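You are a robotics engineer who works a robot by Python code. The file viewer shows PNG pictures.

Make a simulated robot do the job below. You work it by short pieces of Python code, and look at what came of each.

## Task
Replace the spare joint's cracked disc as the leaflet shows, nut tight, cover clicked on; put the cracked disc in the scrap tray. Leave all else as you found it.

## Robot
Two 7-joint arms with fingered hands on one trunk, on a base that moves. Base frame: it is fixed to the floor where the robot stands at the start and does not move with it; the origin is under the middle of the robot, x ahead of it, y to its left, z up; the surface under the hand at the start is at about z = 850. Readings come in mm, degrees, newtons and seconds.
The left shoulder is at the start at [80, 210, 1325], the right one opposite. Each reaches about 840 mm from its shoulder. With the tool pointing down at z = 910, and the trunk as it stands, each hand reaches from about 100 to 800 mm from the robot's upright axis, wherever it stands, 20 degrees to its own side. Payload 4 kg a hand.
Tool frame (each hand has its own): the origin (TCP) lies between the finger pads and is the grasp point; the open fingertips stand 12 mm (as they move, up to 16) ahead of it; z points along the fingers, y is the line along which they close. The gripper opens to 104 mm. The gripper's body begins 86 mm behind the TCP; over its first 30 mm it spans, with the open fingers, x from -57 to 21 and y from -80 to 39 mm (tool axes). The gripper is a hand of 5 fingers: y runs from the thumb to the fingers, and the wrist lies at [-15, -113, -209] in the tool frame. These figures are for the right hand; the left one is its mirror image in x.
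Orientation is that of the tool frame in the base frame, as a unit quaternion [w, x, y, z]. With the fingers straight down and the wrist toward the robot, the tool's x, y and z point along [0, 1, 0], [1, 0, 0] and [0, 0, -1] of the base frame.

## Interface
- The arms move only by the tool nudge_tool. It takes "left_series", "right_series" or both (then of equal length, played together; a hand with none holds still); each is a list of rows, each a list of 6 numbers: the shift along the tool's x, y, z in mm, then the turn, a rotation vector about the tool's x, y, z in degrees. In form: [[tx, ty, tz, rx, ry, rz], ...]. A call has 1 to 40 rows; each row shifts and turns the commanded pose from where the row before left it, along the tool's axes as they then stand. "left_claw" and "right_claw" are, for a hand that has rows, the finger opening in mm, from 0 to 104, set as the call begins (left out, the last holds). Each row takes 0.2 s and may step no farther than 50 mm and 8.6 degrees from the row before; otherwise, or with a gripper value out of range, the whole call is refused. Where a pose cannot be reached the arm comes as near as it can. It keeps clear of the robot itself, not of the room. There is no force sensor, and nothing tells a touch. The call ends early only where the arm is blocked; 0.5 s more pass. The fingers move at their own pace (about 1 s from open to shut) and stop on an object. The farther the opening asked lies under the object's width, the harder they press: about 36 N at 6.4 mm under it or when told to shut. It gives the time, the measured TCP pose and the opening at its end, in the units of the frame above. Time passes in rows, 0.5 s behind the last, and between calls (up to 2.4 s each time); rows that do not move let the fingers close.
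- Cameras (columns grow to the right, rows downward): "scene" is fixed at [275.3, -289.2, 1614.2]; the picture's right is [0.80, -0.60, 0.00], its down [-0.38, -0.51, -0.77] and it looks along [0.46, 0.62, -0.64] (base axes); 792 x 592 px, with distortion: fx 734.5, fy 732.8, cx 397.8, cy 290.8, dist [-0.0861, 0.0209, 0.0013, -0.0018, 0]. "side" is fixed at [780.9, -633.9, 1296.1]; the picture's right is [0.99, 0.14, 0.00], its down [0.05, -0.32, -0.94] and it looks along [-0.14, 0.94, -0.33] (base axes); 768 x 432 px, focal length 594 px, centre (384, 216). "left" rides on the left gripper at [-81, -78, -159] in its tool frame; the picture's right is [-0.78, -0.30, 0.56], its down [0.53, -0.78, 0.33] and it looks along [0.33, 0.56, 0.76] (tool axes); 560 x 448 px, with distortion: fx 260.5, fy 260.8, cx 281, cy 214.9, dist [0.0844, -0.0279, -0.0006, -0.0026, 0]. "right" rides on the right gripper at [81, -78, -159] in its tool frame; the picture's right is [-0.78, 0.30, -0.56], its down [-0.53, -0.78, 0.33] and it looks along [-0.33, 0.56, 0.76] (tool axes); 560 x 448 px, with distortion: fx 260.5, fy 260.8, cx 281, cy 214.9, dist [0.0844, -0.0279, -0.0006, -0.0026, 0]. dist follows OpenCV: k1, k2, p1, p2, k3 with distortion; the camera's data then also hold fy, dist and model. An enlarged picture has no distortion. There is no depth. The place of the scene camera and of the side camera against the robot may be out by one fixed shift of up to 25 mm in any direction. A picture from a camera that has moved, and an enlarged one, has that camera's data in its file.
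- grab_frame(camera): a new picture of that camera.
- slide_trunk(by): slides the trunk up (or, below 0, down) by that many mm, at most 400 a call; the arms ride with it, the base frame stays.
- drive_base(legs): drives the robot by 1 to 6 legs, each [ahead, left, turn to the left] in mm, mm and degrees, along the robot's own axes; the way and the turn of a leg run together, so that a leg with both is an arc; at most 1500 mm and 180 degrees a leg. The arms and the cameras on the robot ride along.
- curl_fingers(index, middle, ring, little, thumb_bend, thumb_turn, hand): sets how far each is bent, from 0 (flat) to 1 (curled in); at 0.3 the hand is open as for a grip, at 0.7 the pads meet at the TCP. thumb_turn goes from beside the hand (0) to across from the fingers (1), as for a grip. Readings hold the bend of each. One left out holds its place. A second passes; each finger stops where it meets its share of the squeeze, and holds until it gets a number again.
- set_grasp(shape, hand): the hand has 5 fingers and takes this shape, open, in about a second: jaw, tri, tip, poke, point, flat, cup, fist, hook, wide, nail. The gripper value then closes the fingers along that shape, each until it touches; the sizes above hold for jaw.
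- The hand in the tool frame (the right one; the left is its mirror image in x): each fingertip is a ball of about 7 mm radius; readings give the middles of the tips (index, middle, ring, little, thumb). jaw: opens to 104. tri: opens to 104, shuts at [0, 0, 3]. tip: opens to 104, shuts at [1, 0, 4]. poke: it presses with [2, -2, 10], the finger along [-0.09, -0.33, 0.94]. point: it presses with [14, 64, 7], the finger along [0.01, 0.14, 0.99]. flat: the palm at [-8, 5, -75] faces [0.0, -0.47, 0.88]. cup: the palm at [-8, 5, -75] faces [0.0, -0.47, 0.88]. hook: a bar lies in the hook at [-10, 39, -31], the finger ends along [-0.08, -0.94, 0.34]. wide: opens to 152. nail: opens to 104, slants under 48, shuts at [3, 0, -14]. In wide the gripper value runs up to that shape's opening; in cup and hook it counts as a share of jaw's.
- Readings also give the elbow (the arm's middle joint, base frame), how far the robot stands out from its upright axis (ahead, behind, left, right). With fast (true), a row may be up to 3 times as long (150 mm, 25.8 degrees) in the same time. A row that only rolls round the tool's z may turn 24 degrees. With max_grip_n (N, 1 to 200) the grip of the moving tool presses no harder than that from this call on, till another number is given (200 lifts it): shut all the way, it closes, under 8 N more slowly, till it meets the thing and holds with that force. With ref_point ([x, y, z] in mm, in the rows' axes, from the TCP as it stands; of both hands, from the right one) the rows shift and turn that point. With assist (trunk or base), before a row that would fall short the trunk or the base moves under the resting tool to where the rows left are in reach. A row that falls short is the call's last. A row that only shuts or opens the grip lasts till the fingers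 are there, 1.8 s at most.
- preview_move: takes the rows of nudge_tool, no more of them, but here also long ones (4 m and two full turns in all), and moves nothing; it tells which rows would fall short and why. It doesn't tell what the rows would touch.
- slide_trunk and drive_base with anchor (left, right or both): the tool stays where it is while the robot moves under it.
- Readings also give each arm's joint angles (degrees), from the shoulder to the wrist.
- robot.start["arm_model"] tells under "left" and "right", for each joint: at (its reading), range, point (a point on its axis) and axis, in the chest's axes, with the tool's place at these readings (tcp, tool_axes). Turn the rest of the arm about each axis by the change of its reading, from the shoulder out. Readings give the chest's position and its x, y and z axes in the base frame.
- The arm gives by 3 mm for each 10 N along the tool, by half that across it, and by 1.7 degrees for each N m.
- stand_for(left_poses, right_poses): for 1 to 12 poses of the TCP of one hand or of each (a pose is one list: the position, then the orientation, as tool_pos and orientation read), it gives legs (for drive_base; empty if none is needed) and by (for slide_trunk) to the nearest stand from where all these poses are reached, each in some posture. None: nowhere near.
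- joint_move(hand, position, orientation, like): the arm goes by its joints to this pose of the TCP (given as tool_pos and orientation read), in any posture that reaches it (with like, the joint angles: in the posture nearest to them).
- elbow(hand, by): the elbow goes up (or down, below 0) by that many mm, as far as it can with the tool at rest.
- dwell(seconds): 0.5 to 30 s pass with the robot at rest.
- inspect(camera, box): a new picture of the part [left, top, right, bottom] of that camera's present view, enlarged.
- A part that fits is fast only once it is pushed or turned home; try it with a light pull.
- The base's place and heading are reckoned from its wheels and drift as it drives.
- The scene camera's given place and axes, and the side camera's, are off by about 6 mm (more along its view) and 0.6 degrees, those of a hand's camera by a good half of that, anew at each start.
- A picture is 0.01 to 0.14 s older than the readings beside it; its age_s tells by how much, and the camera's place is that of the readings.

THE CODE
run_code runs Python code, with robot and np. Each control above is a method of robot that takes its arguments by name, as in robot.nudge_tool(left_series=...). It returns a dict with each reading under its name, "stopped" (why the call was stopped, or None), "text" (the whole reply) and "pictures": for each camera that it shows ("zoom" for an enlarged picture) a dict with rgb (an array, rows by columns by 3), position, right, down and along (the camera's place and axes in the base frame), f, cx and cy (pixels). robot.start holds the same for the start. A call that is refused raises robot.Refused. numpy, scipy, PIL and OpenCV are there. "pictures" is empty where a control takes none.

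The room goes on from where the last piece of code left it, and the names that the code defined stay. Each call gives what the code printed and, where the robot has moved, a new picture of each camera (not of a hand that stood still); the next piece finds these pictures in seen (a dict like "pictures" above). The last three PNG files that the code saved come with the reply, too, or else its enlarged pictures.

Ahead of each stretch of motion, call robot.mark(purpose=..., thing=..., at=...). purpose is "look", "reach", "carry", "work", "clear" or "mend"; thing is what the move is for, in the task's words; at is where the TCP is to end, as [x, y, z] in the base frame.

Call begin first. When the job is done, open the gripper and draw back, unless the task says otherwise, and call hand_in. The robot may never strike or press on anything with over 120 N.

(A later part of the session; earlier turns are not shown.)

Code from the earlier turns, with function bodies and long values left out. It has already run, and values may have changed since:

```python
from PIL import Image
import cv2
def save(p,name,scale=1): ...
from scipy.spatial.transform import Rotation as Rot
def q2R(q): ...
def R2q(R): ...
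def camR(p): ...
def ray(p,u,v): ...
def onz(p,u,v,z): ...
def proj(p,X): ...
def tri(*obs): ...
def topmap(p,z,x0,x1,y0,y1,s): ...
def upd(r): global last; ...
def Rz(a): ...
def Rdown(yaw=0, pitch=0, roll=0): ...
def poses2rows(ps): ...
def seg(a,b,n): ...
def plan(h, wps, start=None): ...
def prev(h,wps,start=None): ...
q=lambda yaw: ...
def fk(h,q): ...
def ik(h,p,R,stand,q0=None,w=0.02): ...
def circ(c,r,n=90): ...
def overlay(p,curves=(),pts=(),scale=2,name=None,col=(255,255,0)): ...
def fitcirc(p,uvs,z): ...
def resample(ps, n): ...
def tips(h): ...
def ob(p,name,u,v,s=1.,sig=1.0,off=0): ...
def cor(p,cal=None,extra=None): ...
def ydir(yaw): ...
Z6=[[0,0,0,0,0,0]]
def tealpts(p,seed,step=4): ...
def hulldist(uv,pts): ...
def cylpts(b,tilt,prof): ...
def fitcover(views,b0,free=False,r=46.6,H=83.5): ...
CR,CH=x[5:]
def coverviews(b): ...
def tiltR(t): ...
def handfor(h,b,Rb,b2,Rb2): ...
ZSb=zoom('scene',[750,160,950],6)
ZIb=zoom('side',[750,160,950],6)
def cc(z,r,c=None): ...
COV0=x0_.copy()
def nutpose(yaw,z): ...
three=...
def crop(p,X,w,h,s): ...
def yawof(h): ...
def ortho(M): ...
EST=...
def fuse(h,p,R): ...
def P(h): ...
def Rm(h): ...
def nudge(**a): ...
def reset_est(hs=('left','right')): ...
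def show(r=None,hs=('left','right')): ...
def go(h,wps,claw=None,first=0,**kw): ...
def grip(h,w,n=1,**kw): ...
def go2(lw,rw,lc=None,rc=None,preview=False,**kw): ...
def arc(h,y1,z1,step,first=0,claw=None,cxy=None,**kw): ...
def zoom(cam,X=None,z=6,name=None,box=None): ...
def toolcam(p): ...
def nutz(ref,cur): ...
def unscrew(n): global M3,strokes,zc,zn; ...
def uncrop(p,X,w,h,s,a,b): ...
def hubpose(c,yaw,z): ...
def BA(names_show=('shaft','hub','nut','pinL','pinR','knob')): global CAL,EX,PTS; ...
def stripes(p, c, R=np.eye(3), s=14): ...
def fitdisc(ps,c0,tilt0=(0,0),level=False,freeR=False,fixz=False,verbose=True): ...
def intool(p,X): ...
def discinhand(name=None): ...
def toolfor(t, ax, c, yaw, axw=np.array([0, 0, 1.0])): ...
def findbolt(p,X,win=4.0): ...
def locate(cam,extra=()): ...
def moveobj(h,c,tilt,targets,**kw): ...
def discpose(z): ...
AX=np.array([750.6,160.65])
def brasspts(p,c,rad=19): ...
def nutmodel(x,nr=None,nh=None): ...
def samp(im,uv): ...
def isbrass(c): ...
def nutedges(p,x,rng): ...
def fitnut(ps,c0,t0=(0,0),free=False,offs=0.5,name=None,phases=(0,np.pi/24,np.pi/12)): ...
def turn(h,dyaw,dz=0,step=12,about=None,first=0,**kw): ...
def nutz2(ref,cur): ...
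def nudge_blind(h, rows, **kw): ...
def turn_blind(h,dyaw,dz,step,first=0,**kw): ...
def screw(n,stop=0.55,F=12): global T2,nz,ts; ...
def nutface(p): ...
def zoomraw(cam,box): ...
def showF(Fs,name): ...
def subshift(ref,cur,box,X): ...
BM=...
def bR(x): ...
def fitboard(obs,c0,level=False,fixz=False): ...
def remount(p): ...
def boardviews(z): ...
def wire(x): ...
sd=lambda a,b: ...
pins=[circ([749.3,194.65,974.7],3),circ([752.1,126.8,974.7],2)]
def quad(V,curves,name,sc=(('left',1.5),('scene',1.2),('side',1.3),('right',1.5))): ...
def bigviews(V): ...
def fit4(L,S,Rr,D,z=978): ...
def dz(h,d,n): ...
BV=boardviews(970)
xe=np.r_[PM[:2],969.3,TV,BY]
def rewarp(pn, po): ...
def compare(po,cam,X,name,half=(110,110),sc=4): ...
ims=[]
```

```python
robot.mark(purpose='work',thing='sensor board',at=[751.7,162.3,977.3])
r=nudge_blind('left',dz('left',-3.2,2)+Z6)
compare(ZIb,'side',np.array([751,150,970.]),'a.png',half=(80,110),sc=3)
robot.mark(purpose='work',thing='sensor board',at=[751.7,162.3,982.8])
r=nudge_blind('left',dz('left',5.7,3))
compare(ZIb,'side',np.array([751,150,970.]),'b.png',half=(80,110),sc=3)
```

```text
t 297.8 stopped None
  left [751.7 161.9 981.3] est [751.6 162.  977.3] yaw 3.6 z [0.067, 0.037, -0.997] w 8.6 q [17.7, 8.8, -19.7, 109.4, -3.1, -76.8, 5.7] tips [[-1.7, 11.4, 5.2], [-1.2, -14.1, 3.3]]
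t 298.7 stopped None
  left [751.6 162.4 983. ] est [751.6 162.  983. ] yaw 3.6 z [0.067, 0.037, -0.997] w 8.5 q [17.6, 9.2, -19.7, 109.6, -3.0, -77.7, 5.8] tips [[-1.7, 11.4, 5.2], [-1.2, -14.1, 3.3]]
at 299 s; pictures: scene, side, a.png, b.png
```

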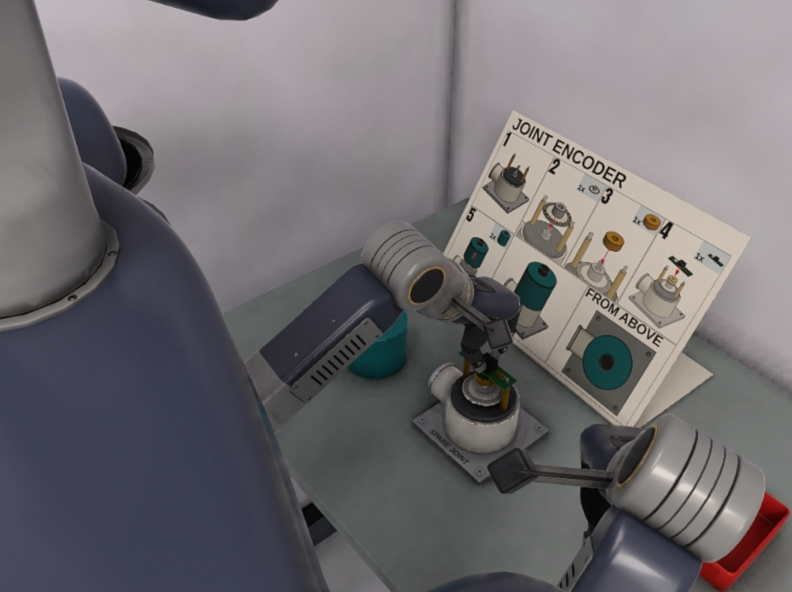

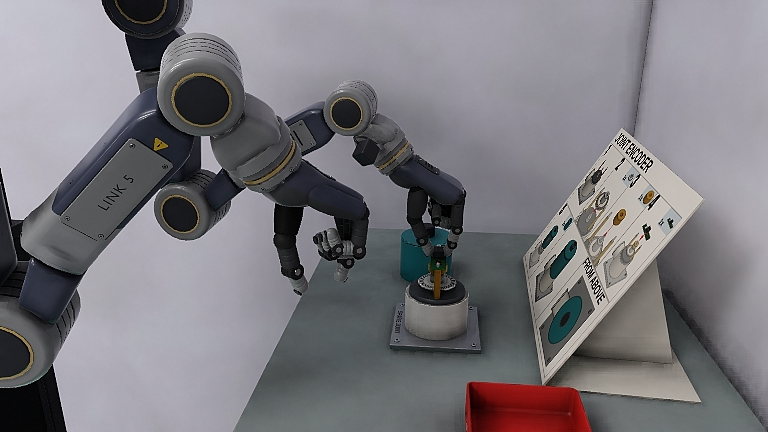

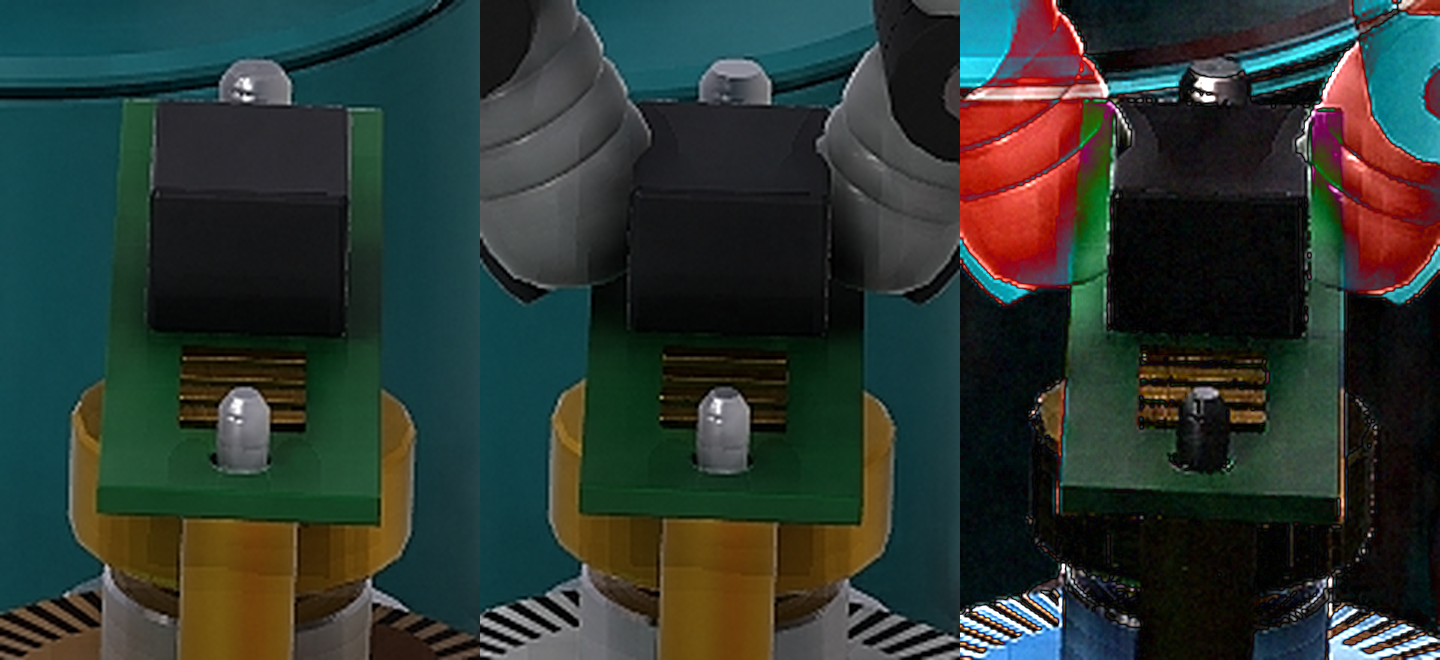

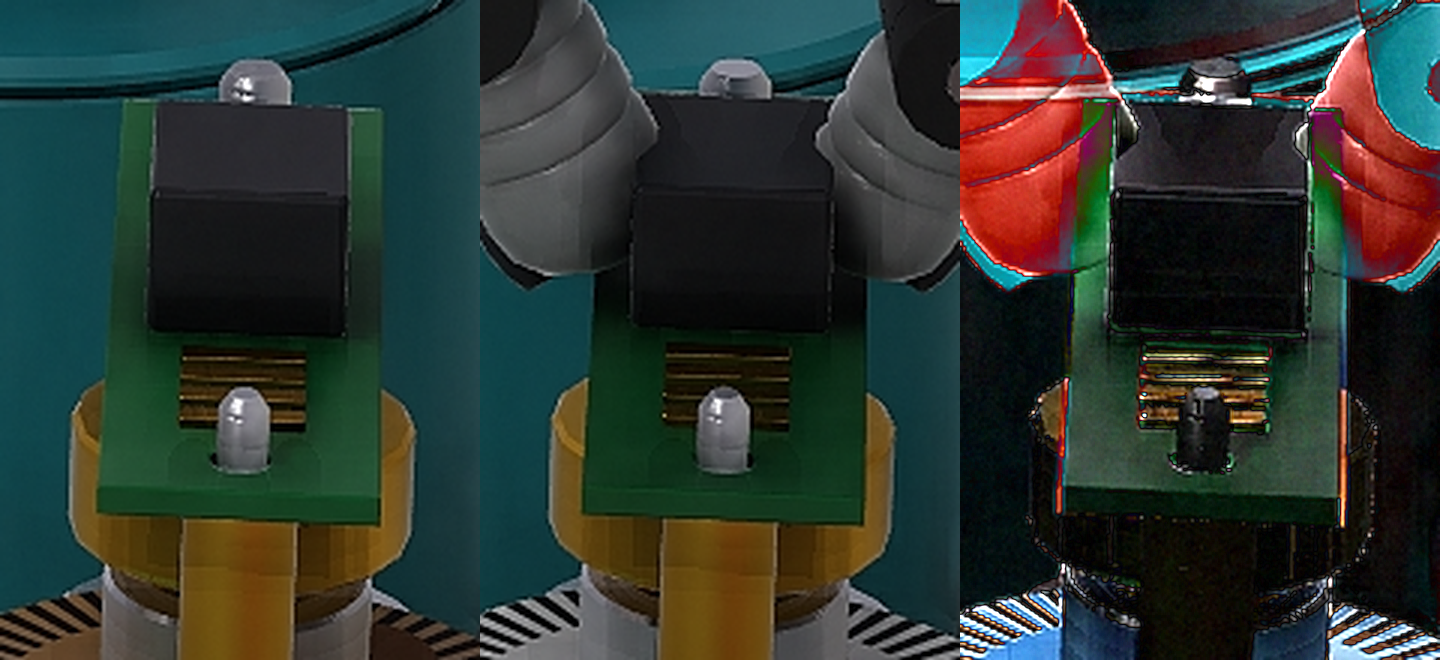

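```python
BV1=BV
sv={k:(v.copy() if hasattr(v,'copy') else v) for k,v in EST['left'].items()}
BV2=boardviews(970)
print(BV2['left']['position']-BV1['left']['position'])
print(np.degrees(Rot.from_matrix(camR(BV2['left']).T@camR(BV1['left'])).as_rotvec()))
def shift(a,b,u,v,h=14):
    g=lambda im:cv2.cvtColor(im,cv2.COLOR_RGB2GRAY).astype(np.float32)
    A=cv2.resize(g(a)[v-h:v+h,u-h:u+h],None,fx=8,fy=8,interpolation=cv2.INTER_CUBIC)
    B=cv2.resize(g(b)[v-h-10:v+h+10,u-h-10:u+h+10],None,fx=8,fy=8,interpolation=cv2.INTER_CUBIC)
    m=cv2.matchTemplate(B,A,cv2.TM_CCOEFF_NORMED); j,i=np.unravel_index(m.argmax(),m.shape); return (i/8-10,j/8-10,round(float(m.max()),2))
for cam in('scene','right','side'):
    p=BV1[cam]
    for k in('FL','FR','BR','kFR'):
        X=xe[:3]+bR(xe)@np.array(BM[k]); u,v=map(int,proj(p,X)); up=proj(p,X+np.array([0,0,1]))-proj(p,X)
        s=shift(p['rgb'],BV2[cam]['rgb'],u,v,10); print(cam,k,s,'per mm up',np.round(up,2))
print('knuckles side',shift(BV1['side']['rgb'],BV2['side']['rgb'],286,124,20),shift(BV1['side']['rgb'],BV2['side']['rgb'],498,58,20))
quad(BV2,wire(xe)+pins,'a.png')
```

```text
left tied by ['FL', 'FR', 'BR'] [0.14, -0.04, -0.4, -0.04, -0.01, -0.02] res [0.04, -0.0, -0.05, 0.0, 0.02, 0.0]
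right tied by ['FL', 'FR', 'BR'] [-0.6, -0.46, 0.66, -0.0, -0.1, 0.02] res [-0.02, -0.02, -0.17, 0.09, 0.19, -0.06]
[ 0.4 -0.2  1.1]
[-0.   0.1  0. ]
scene FL (np.float64(1.25), np.float64(-3.875), 1.0) per mm up [ 0.2 -3.4]
scene FR (np.float64(0.375), np.float64(-0.625), 0.99) per mm up [ 0.5 -3.4]
scene BR (np.float64(0.625), np.float64(-0.375), 1.0) per mm up [ 0.5 -3.4]
scene kFR (np.float64(1.5), np.float64(-1.125), 0.97) per mm up [ 0.4 -3.5]
right FL (np.float64(7.0), np.float64(-3.0), 1.0) per mm up [ 1.5 -3. ]
right FR (np.float64(5.0), np.float64(0.375), 0.96) per mm up [ 1.8 -2.5]
right BR (np.float64(5.25), np.float64(0.5), 0.99) per mm up [ 1.9 -2.4]
right kFR (np.float64(6.25), np.float64(0.125), 0.98) per mm up [ 1.8 -2.8]
side FL (np.float64(1.0), np.float64(-2.625), 0.94) per mm up [ 0.1 -3.6]
side FR (np.float64(0.125), np.float64(0.25), 0.95) per mm up [ 0.1 -3.9]
side BR (np.float64(0.625), np.float64(0.125), 0.97) per mm up [ 0.2 -3.9]
side kFR (np.float64(1.0), np.float64(-1.125), 0.98) per mm up [ 0.1 -3.9]
knuckles side (np.float64(1.0), np.float64(-2.5), 0.98) (np.float64(1.625), np.float64(-2.125), 0.97)
at 299 s; pictures: a.png
```

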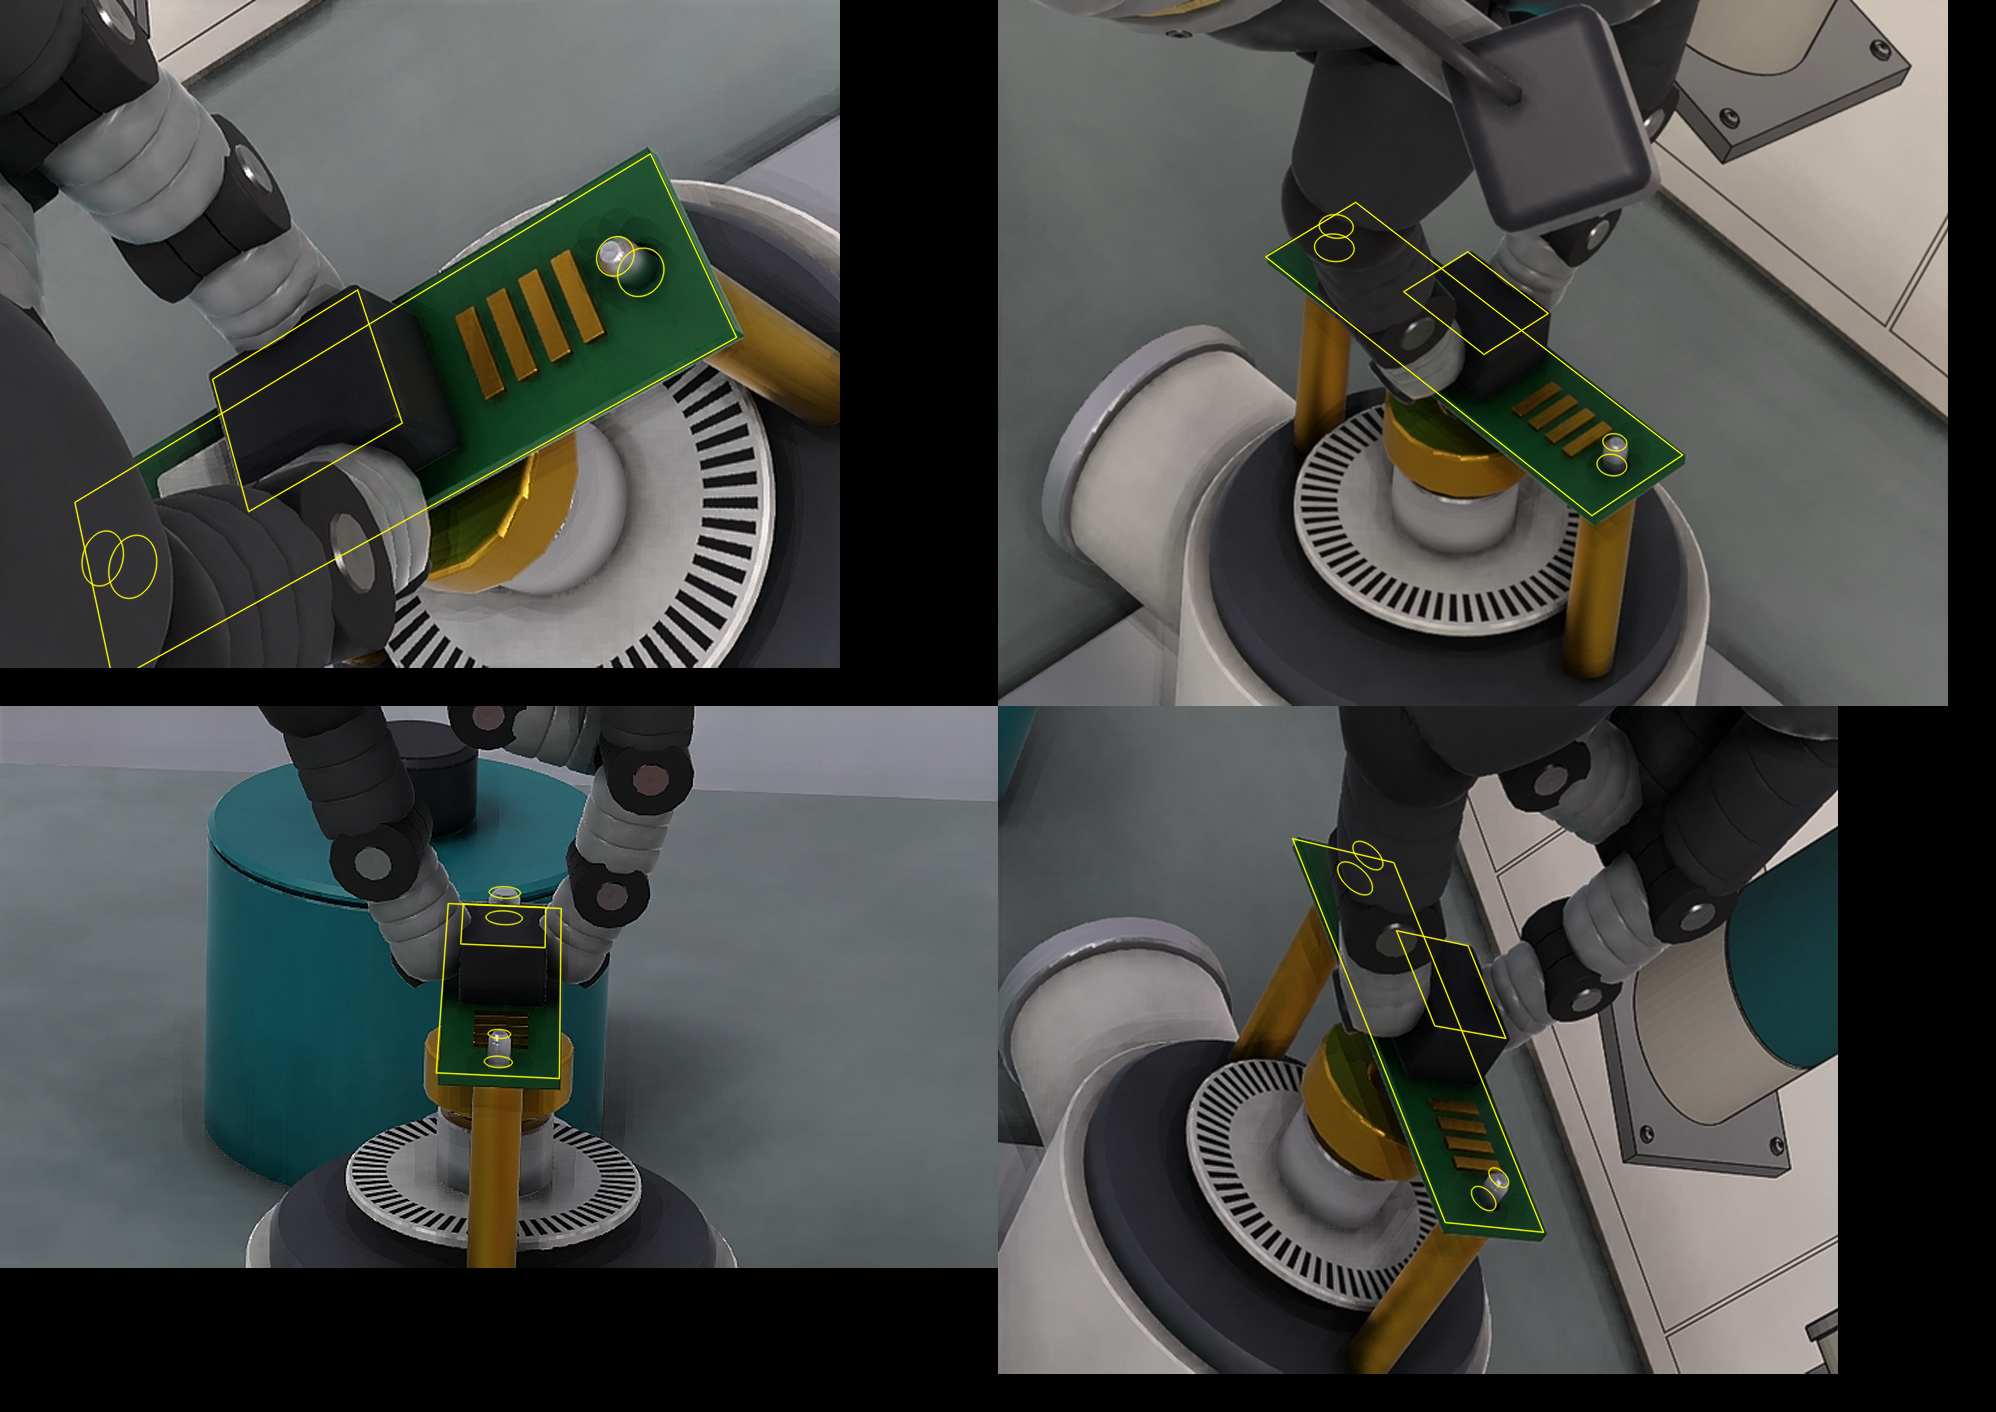

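```python
robot.mark(purpose='work',thing='sensor board',at=[751.5,162.2,981.2])
rows=dz('left',-7.5,3)+Z6+dz('left',5.6,2)
rows[0]=list(np.array(rows[0])+np.r_[Rm('left').T@np.array([-0.25,0,0]),0,0,0])
r=nudge_blind('left',[[float(x) for x in w] for w in rows])
compare(ZIb,'side',np.array([751,150,970.]),'a.png',half=(80,110),sc=3)
print(CR,CH,COV0)
for n in ['ZC0','ZC1','pc','ZLb']:
    p=globals()[n]; print(n,p.get('cam'),p.get('tp'),None if 'tR' not in p else np.round(np.degrees(np.arctan2(p['tR'][1,1],p['tR'][0,1])),1))
```

```text
t 300.2 stopped None
  left [751.3 161.6 981.4] est [751.5 161.8 980.8] yaw 3.5 z [0.065, 0.037, -0.997] w 8.6 q [17.6, 8.9, -19.6, 109.6, -3.0, -77.4, 5.7] tips [[-1.7, 11.4, 5.2], [-1.8, -14.9, 2.9]]
46.00754012456899 76.89050487464901 [749.4 159.9 914.3  -0.2   0.6]
ZC0 left [ 747.8  159.4 1002.2] -15.4
ZC1 left [ 748.5  160.1 1019.7] -15.5
pc scene None None
ZLb left [718.7 357.2 941.2] -0.1
at 300 s; pictures: scene, side, a.png
```

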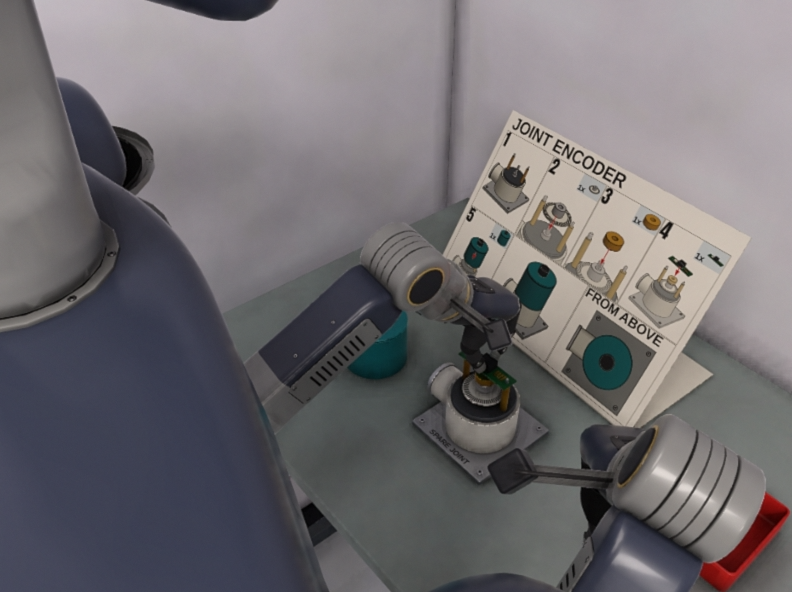

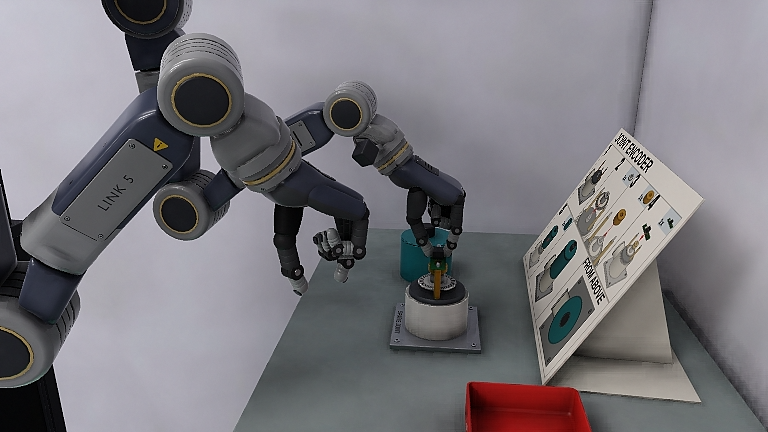

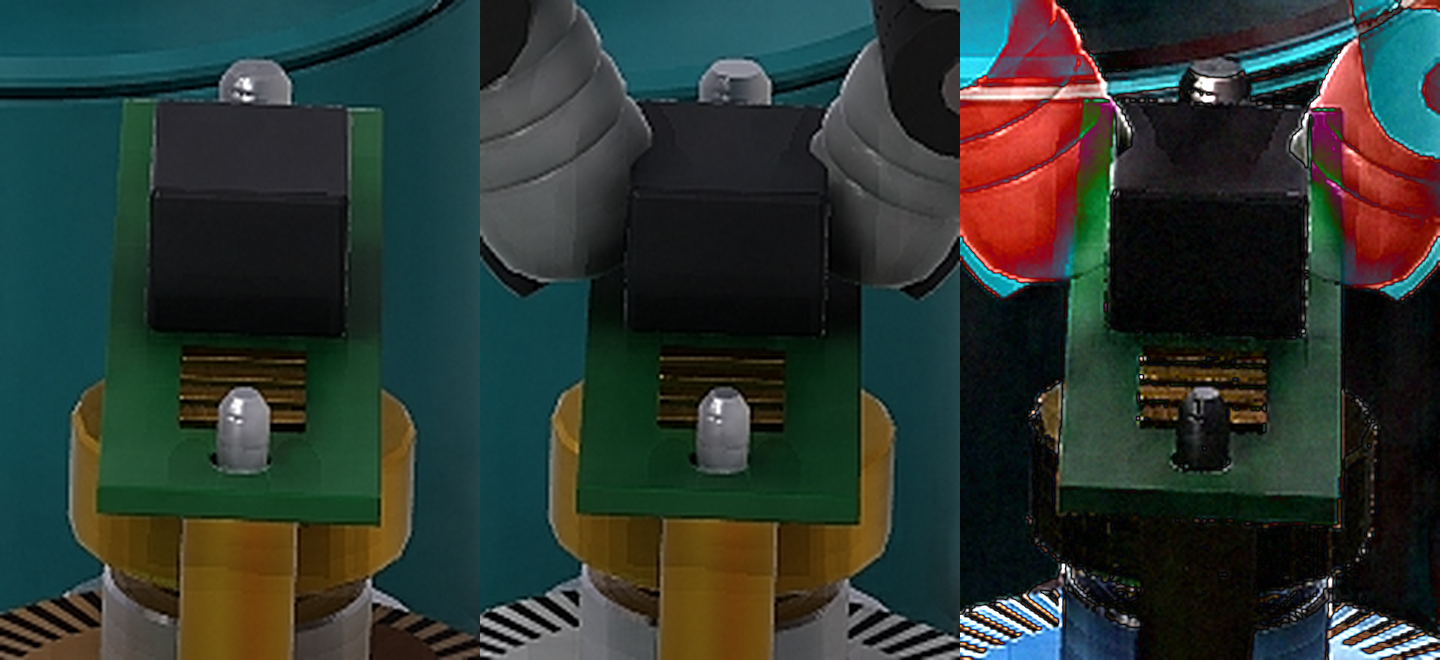

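```python
K0=np.array([719,358,945.5])
eL=locate('left')
CV=dict(left=cor(zoom('left',K0-[0,0,25],3.2),extra=eL),side=cor(zoom('side',K0-[0,0,25],6)),scene=cor(zoom('scene',K0-[0,0,40],6)),right=cor(zoom('right',K0-[0,0,25],5),extra=locate('right')))
def covwire(b,t=(0.1,0.2)): return cylpts(b,t,[(46.3,0),(46.3,75.5),(15,77),(15,93.6),(13.8,95)])
quad(CV,covwire([719,358,850.5]),'a.png')
```

```text
left tied by ['FL', 'FR', 'BR'] [0.04, -0.04, 0.54, -0.0, -0.05, -0.06] res [0.01, 0.02, -0.05, 0.07, 0.02, -0.1]
right tied by ['FL', 'FR', 'BR'] [-0.64, -0.5, 0.57, -0.03, -0.1, -0.01] res [0.0, -0.0, -0.21, 0.08, 0.21, -0.06]
at 300 s; pictures: a.png
```

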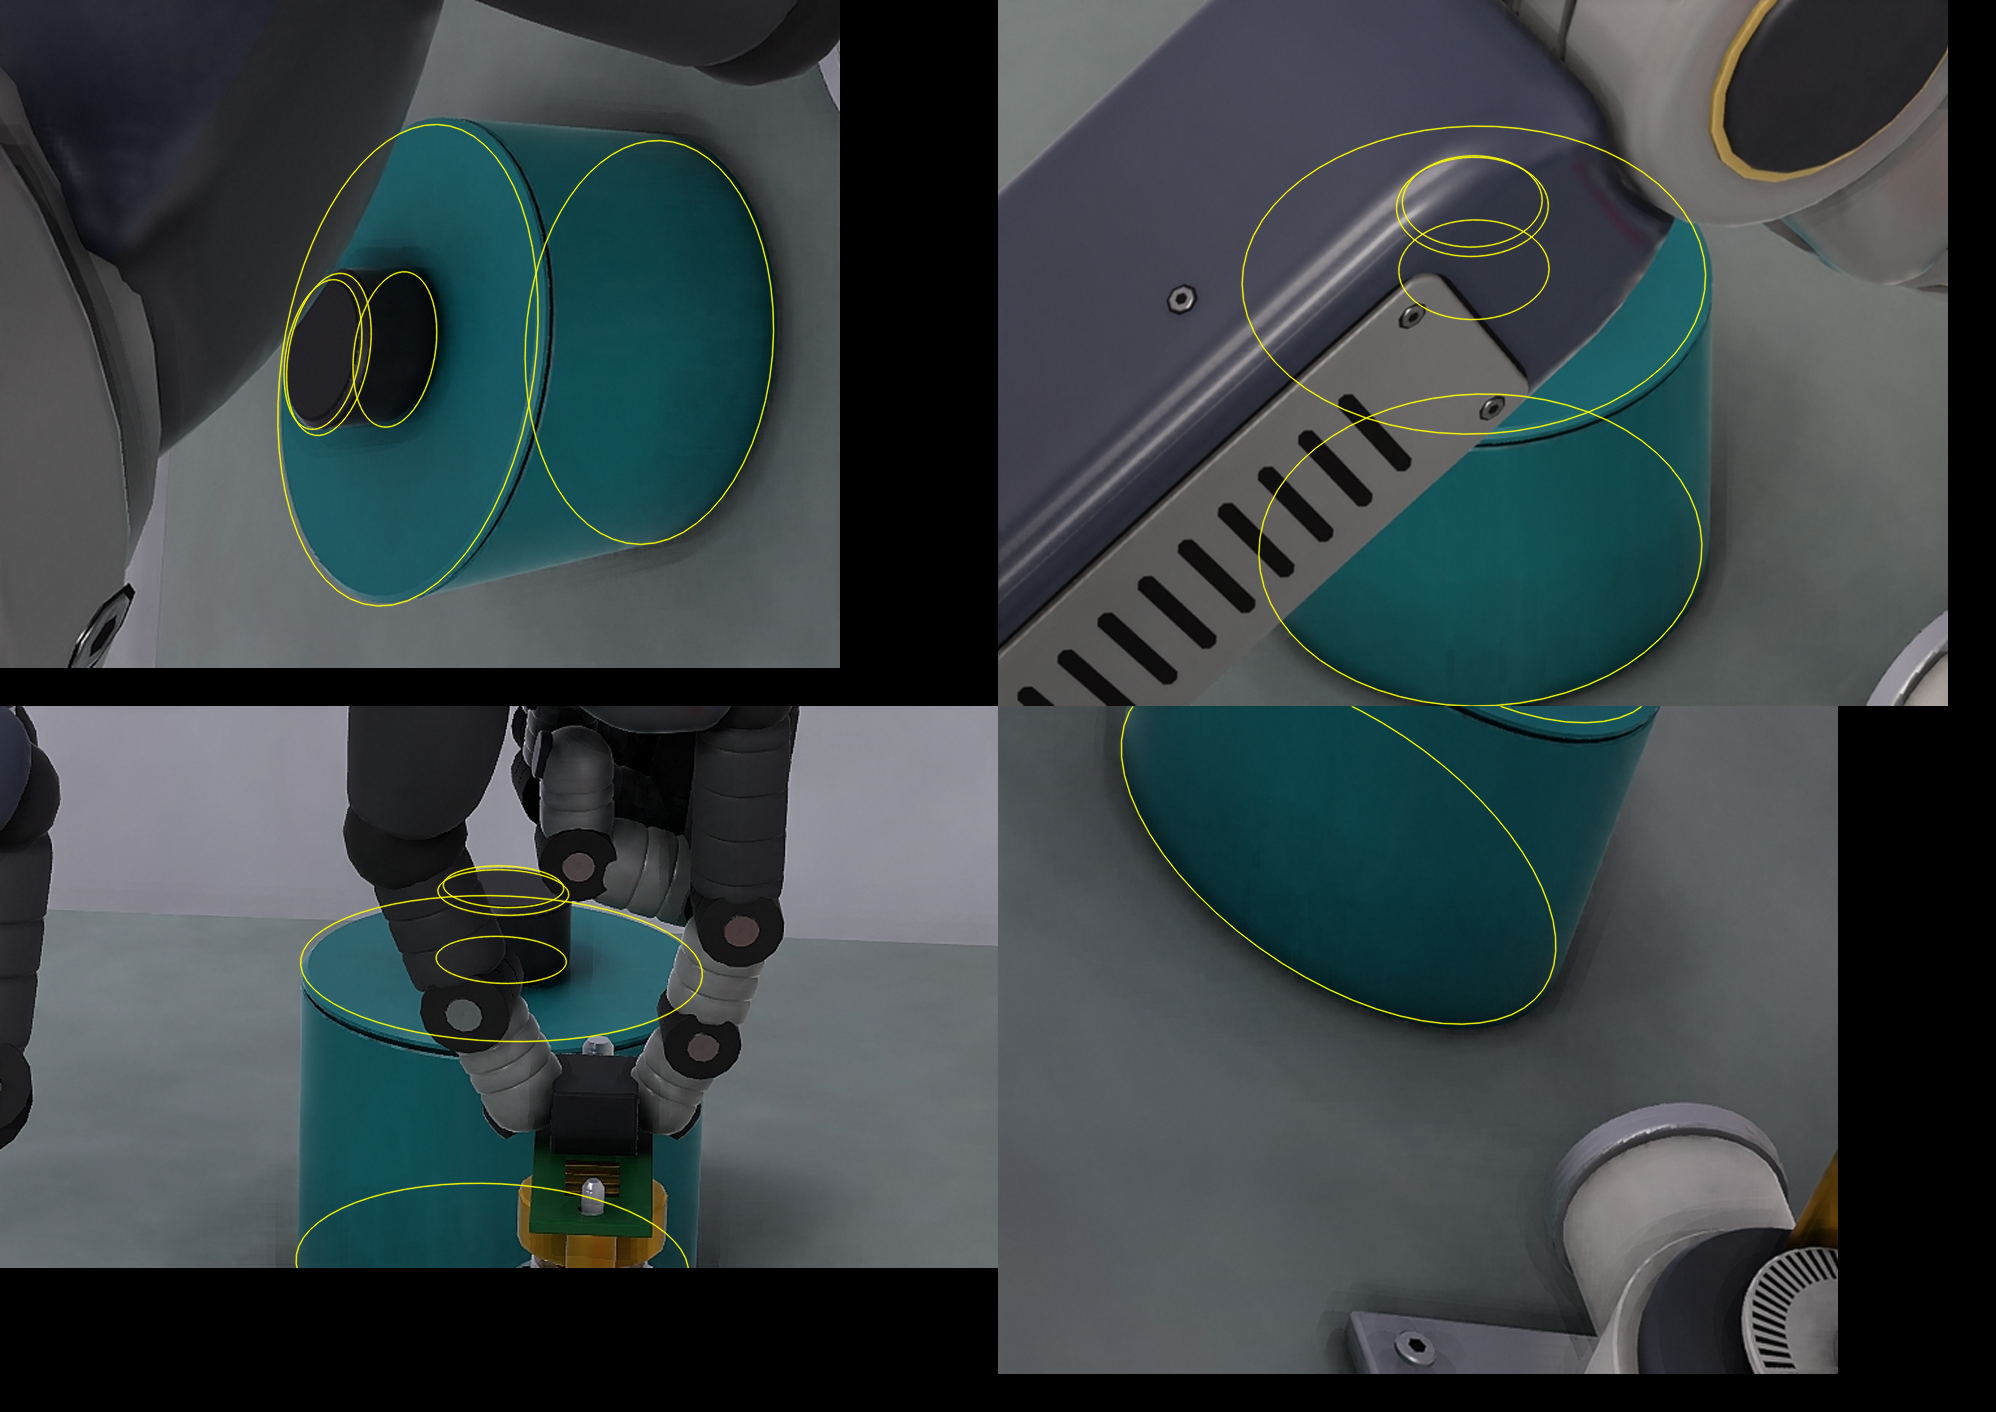

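```python
KB=np.array([719.8,357.2])
Rk=Rdown(10,0,0)
off=Rk@np.array([-0.6,-0.6,0])
pk=np.r_[KB-off[:2],940.3]
p0=P('left')
W=[(p0+[0,0,8],None,8),(p0+[0,2,22],None,14),([745,205,1012],Rdown(5,0,0),35),([728,310,998],Rk,45),([pk[0],pk[1]-6,975],Rk,35),([pk[0],pk[1],958],Rk,18),(pk+[0,0,4],Rk,12)]
prev('left',W)
robot.mark(purpose='reach',thing='cover',at=[float(x) for x in pk])
r=go('left',W,claw=46,first=2)
ps=three(np.r_[KB,938],'a.png',tipsof='left',cur=covwire([719.8,357.2,850.3]))
compare(ZIb,'side',np.array([751,150,970.]),'b.png',half=(80,110),sc=3)
```

```text
14 every row is in reach
left fingertips at the last pose, as now bent (base frame): [[731.0, 358.0, 939.0], [715.0, 367.0, 1002.0], [712.0, 382.0, 1010.0], [709.0, 394.0, 1014.0], [706.0, 354.0, 941.0]]
t 304.8 stopped None
  left [718.7 360.4 943.9] est [719.1 359.7 944. ] yaw 9.9 z [-0.004, 0.003, -1.0] w 45.8 q [41.2, 13.5, -6.2, 97.4, 16.2, -76.8, -23.6] tips [[-0.4, 30.0, 3.9], [0.1, -30.8, 2.9]]
at 305 s; pictures: scene, left, side, a.png, b.png
```

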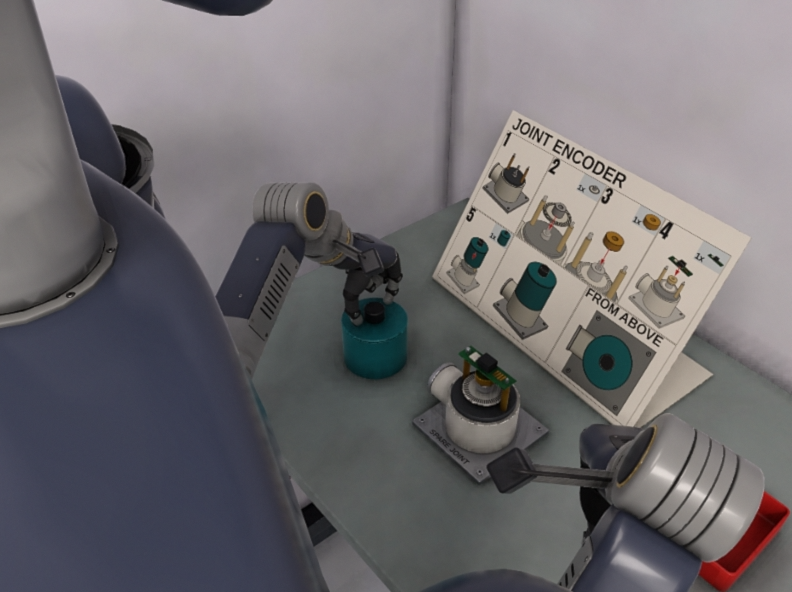

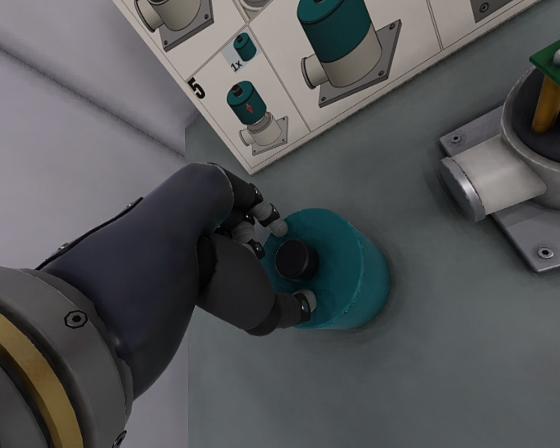

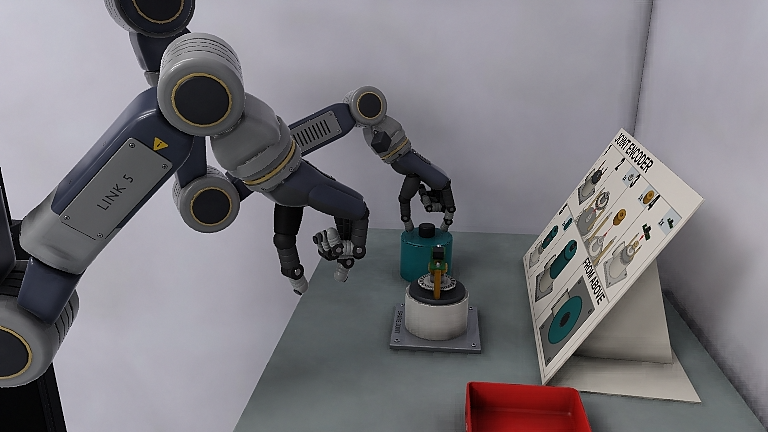

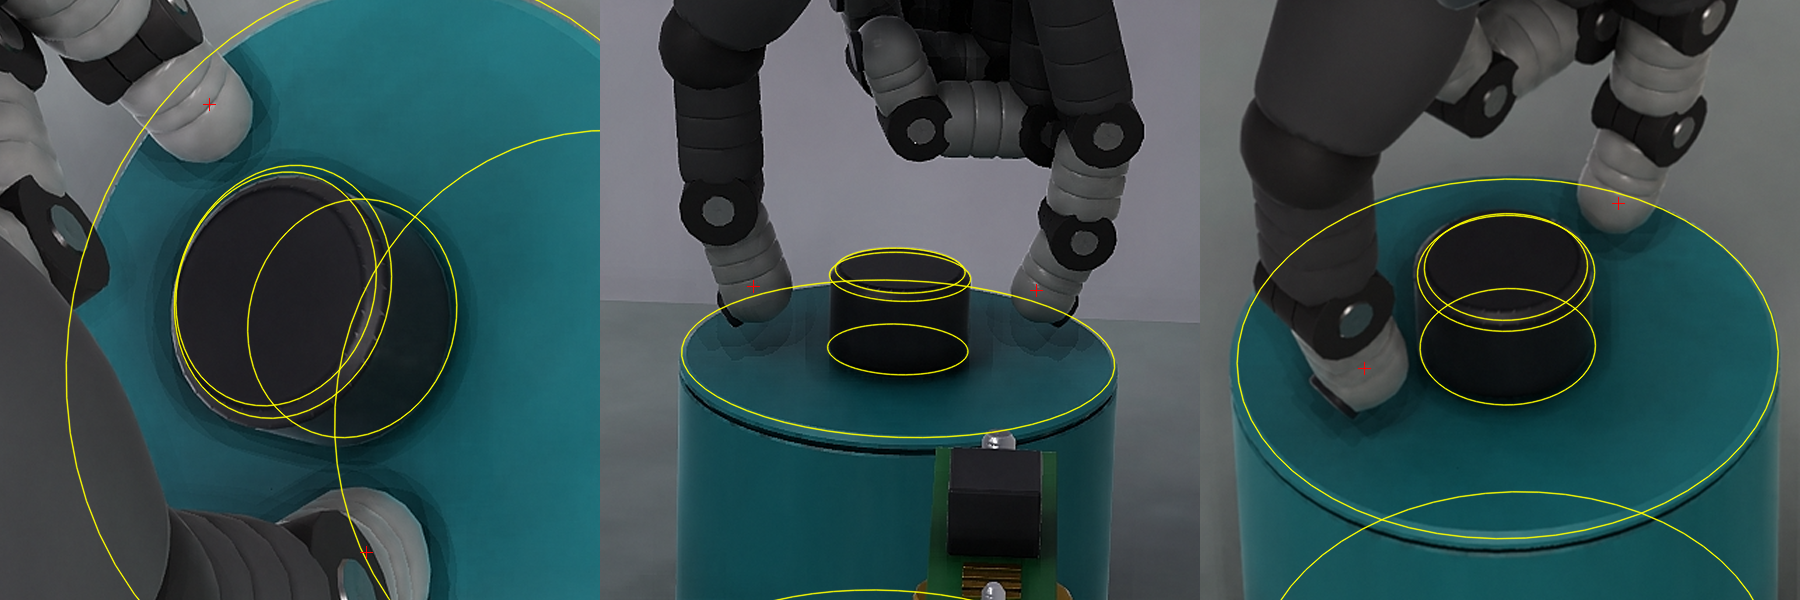

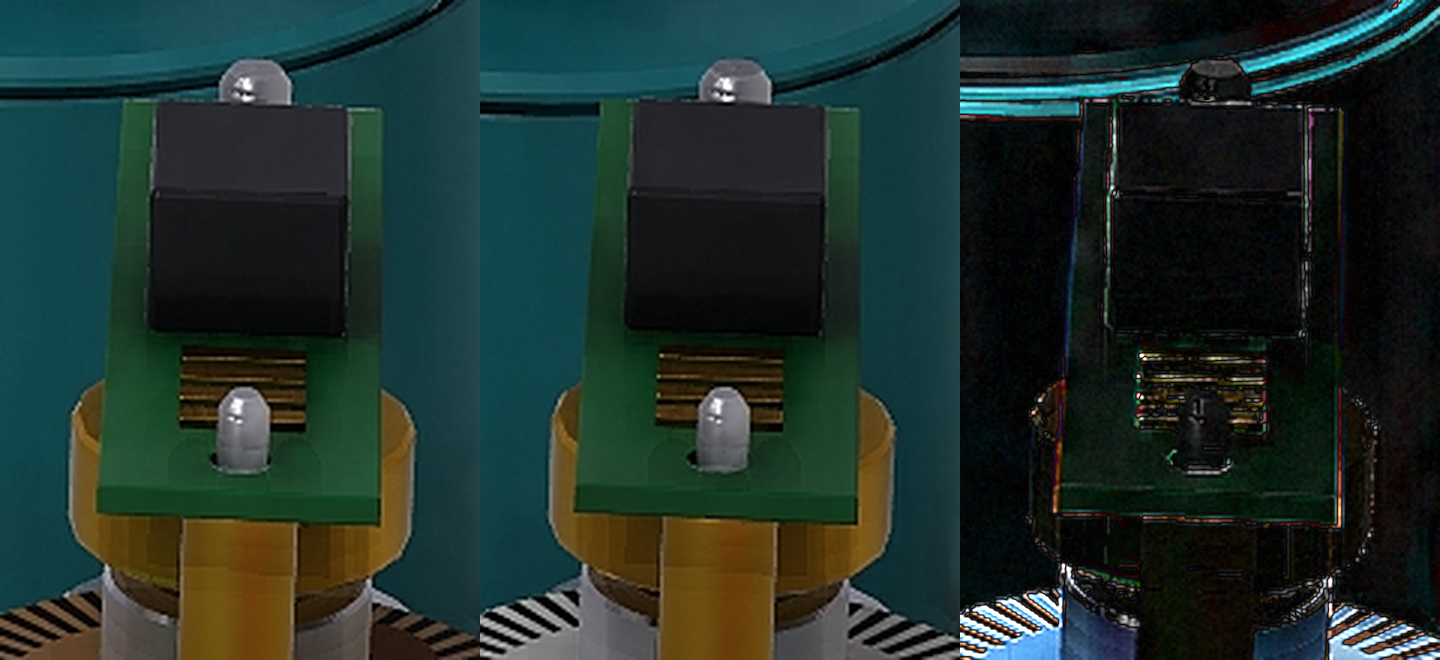

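```python
robot.mark(purpose='reach',thing='cover',at=[719.7,358.5,940.3])
r=go('left',[([719.7,358.5,940.3],Rk,4)])
r=grip('left',0,1,max_grip_n=18)
r=upd(robot.dwell(seconds=0.5)); show(r,('left',))
ps=three(np.r_[KB,938],'a.png',tipsof='left',cur=covwire([719.8,357.2,850.3]))
```

```text
t 305.5 stopped None
  left [719.8 357.5 941.3] est [719.7 358.1 940.7] yaw 9.9 z [-0.002, 0.002, -1.0] w 45.8 q [41.1, 13.1, -6.2, 97.1, 16.2, -76.2, -23.7] tips [[-0.4, 30.0, 3.9], [0.1, -30.8, 2.9]]
t 307.5 stopped None
  left [720.3 357.6 941.6] est [719.9 358.  941. ] yaw 9.9 z [-0.003, 0.002, -1.0] w 23.5 q [41.1, 13.2, -6.2, 97.1, 16.1, -76.2, -23.6] tips [[0.0, 17.3, 3.8], [0.4, -21.3, 3.8]]
t 308.0 stopped None
  left [720.8 357.2 940.9] est [719.9 358.  941. ] yaw 9.9 z [-0.003, 0.002, -1.0] w 23.5 q [41.1, 13.2, -6.2, 97.1, 16.1, -76.2, -23.6] tips [[0.0, 17.3, 3.8], [0.4, -21.3, 3.8]]
at 308 s; pictures: scene, left, side, a.png
```

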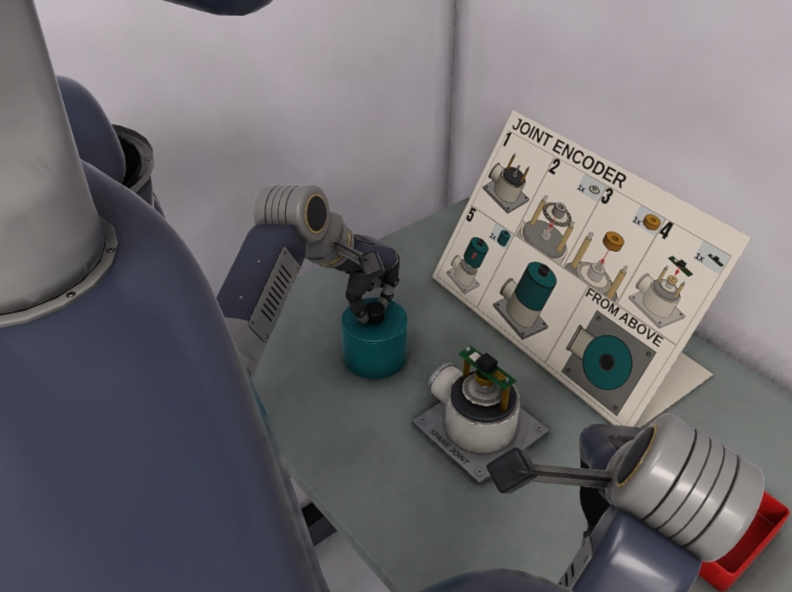

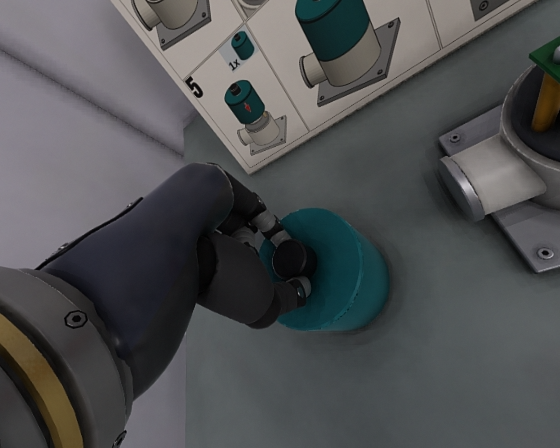

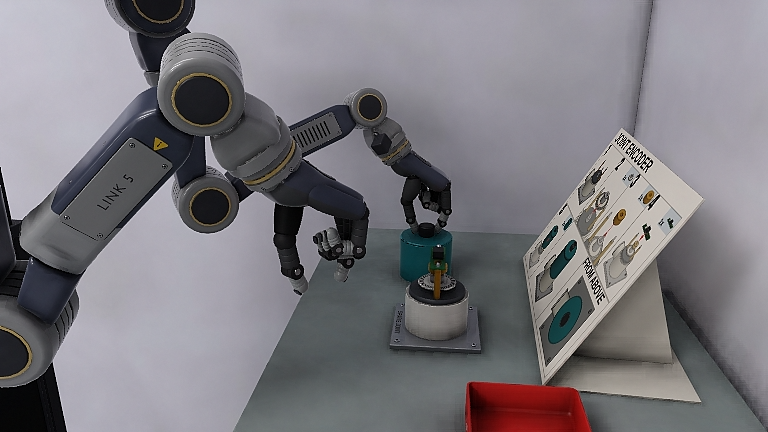

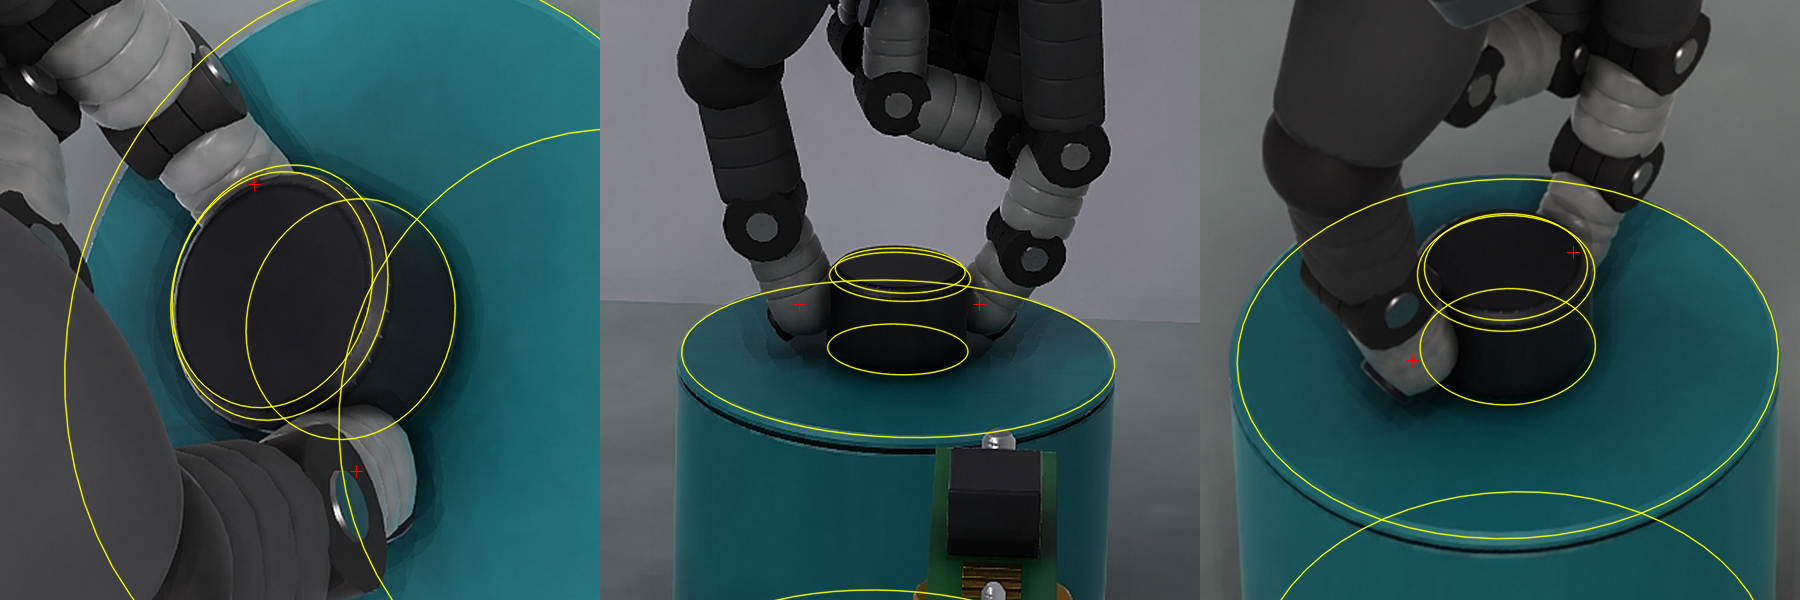

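```python
Rc=Rdown(-5.4,0,0)
cb=np.array([719.6,357.4,850.3]); rel=Rm('left').T@(cb-P('left')); print(rel)
def tcp_for(b,R): return np.array(b,float)-R@rel
p0=P('left'); pe=tcp_for([AX[0],AX[1],981],Rc)
W=[(p0+[0,0,8],None,8),(p0+[0,-2,30],None,22),([725,330,1035],Rdown(6,0,0),35),([734,275,1086],Rdown(2,0,0),35),([744,205,1098],Rdown(-3,0,0),35),(pe+[0,5,22],Rc,22),(pe+[0,0,10],Rc,12),(pe,Rc,10)]
prev('left',W)
robot.mark(purpose='carry',thing='cover',at=[float(x) for x in pe])
r=go('left',W)
r=upd(robot.dwell(seconds=0.5)); show(r,('left',))
def cviews(b):
    b=np.array(b,float)
    V=dict(left=zoom('left',b+[0,0,25],2.4),scene=zoom('scene',b+[0,0,25],4),side=zoom('side',b+[0,0,25],3.2),right=zoom('right',b+[0,0,25],2.6))
    E=dict(left=locate('left'),right=locate('right'),scene=None,side=None)
    return {k:cor(V[k],extra=E[k]) for k in V}
CV=cviews([AX[0],AX[1],981])
quad(CV,covwire([AX[0],AX[1],981]),'a.png')
```

```text
[-0.8 -0.2 90.6]
16 every row is in reach
left fingertips at the last pose, as now bent (base frame): [[769.0, 160.0, 1069.0], [750.0, 170.0, 1131.0], [748.0, 187.0, 1137.0], [749.0, 199.0, 1142.0], [731.0, 163.0, 1070.0]]
t 311.6 stopped None
  left [ 751.2  161.  1072.4] est [ 751.1  161.1 1072.2] yaw -5.2 z [0.003, -0.008, -1.0] w 23.5 q [20.5, 26.7, -18.8, 112.6, 12.3, -100.0, 0.9] tips [[0.0, 17.3, 3.8], [0.4, -21.3, 3.8]]
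t 312.1 stopped None
  left [ 751.1  160.9 1072.6] est [ 751.1  161.1 1072.2] yaw -5.2 z [0.003, -0.008, -1.0] w 23.5 q [20.5, 26.7, -18.8, 112.7, 12.3, -100.0, 0.9] tips [[0.0, 17.3, 3.8], [0.4, -21.3, 3.8]]
left tied by ['FL', 'FR', 'BR'] [0.21, -0.29, 1.0, -0.05, -0.12, 0.02] res [0.01, 0.06, 0.02, 0.06, -0.05, -0.15]
right tied by ['FL', 'FR', 'BR'] [-0.69, -0.48, 0.71, -0.01, -0.08, 0.0] res [-0.04, -0.01, -0.18, 0.05, 0.21, -0.02]
at 312 s; pictures: scene, left, side, a.png
```

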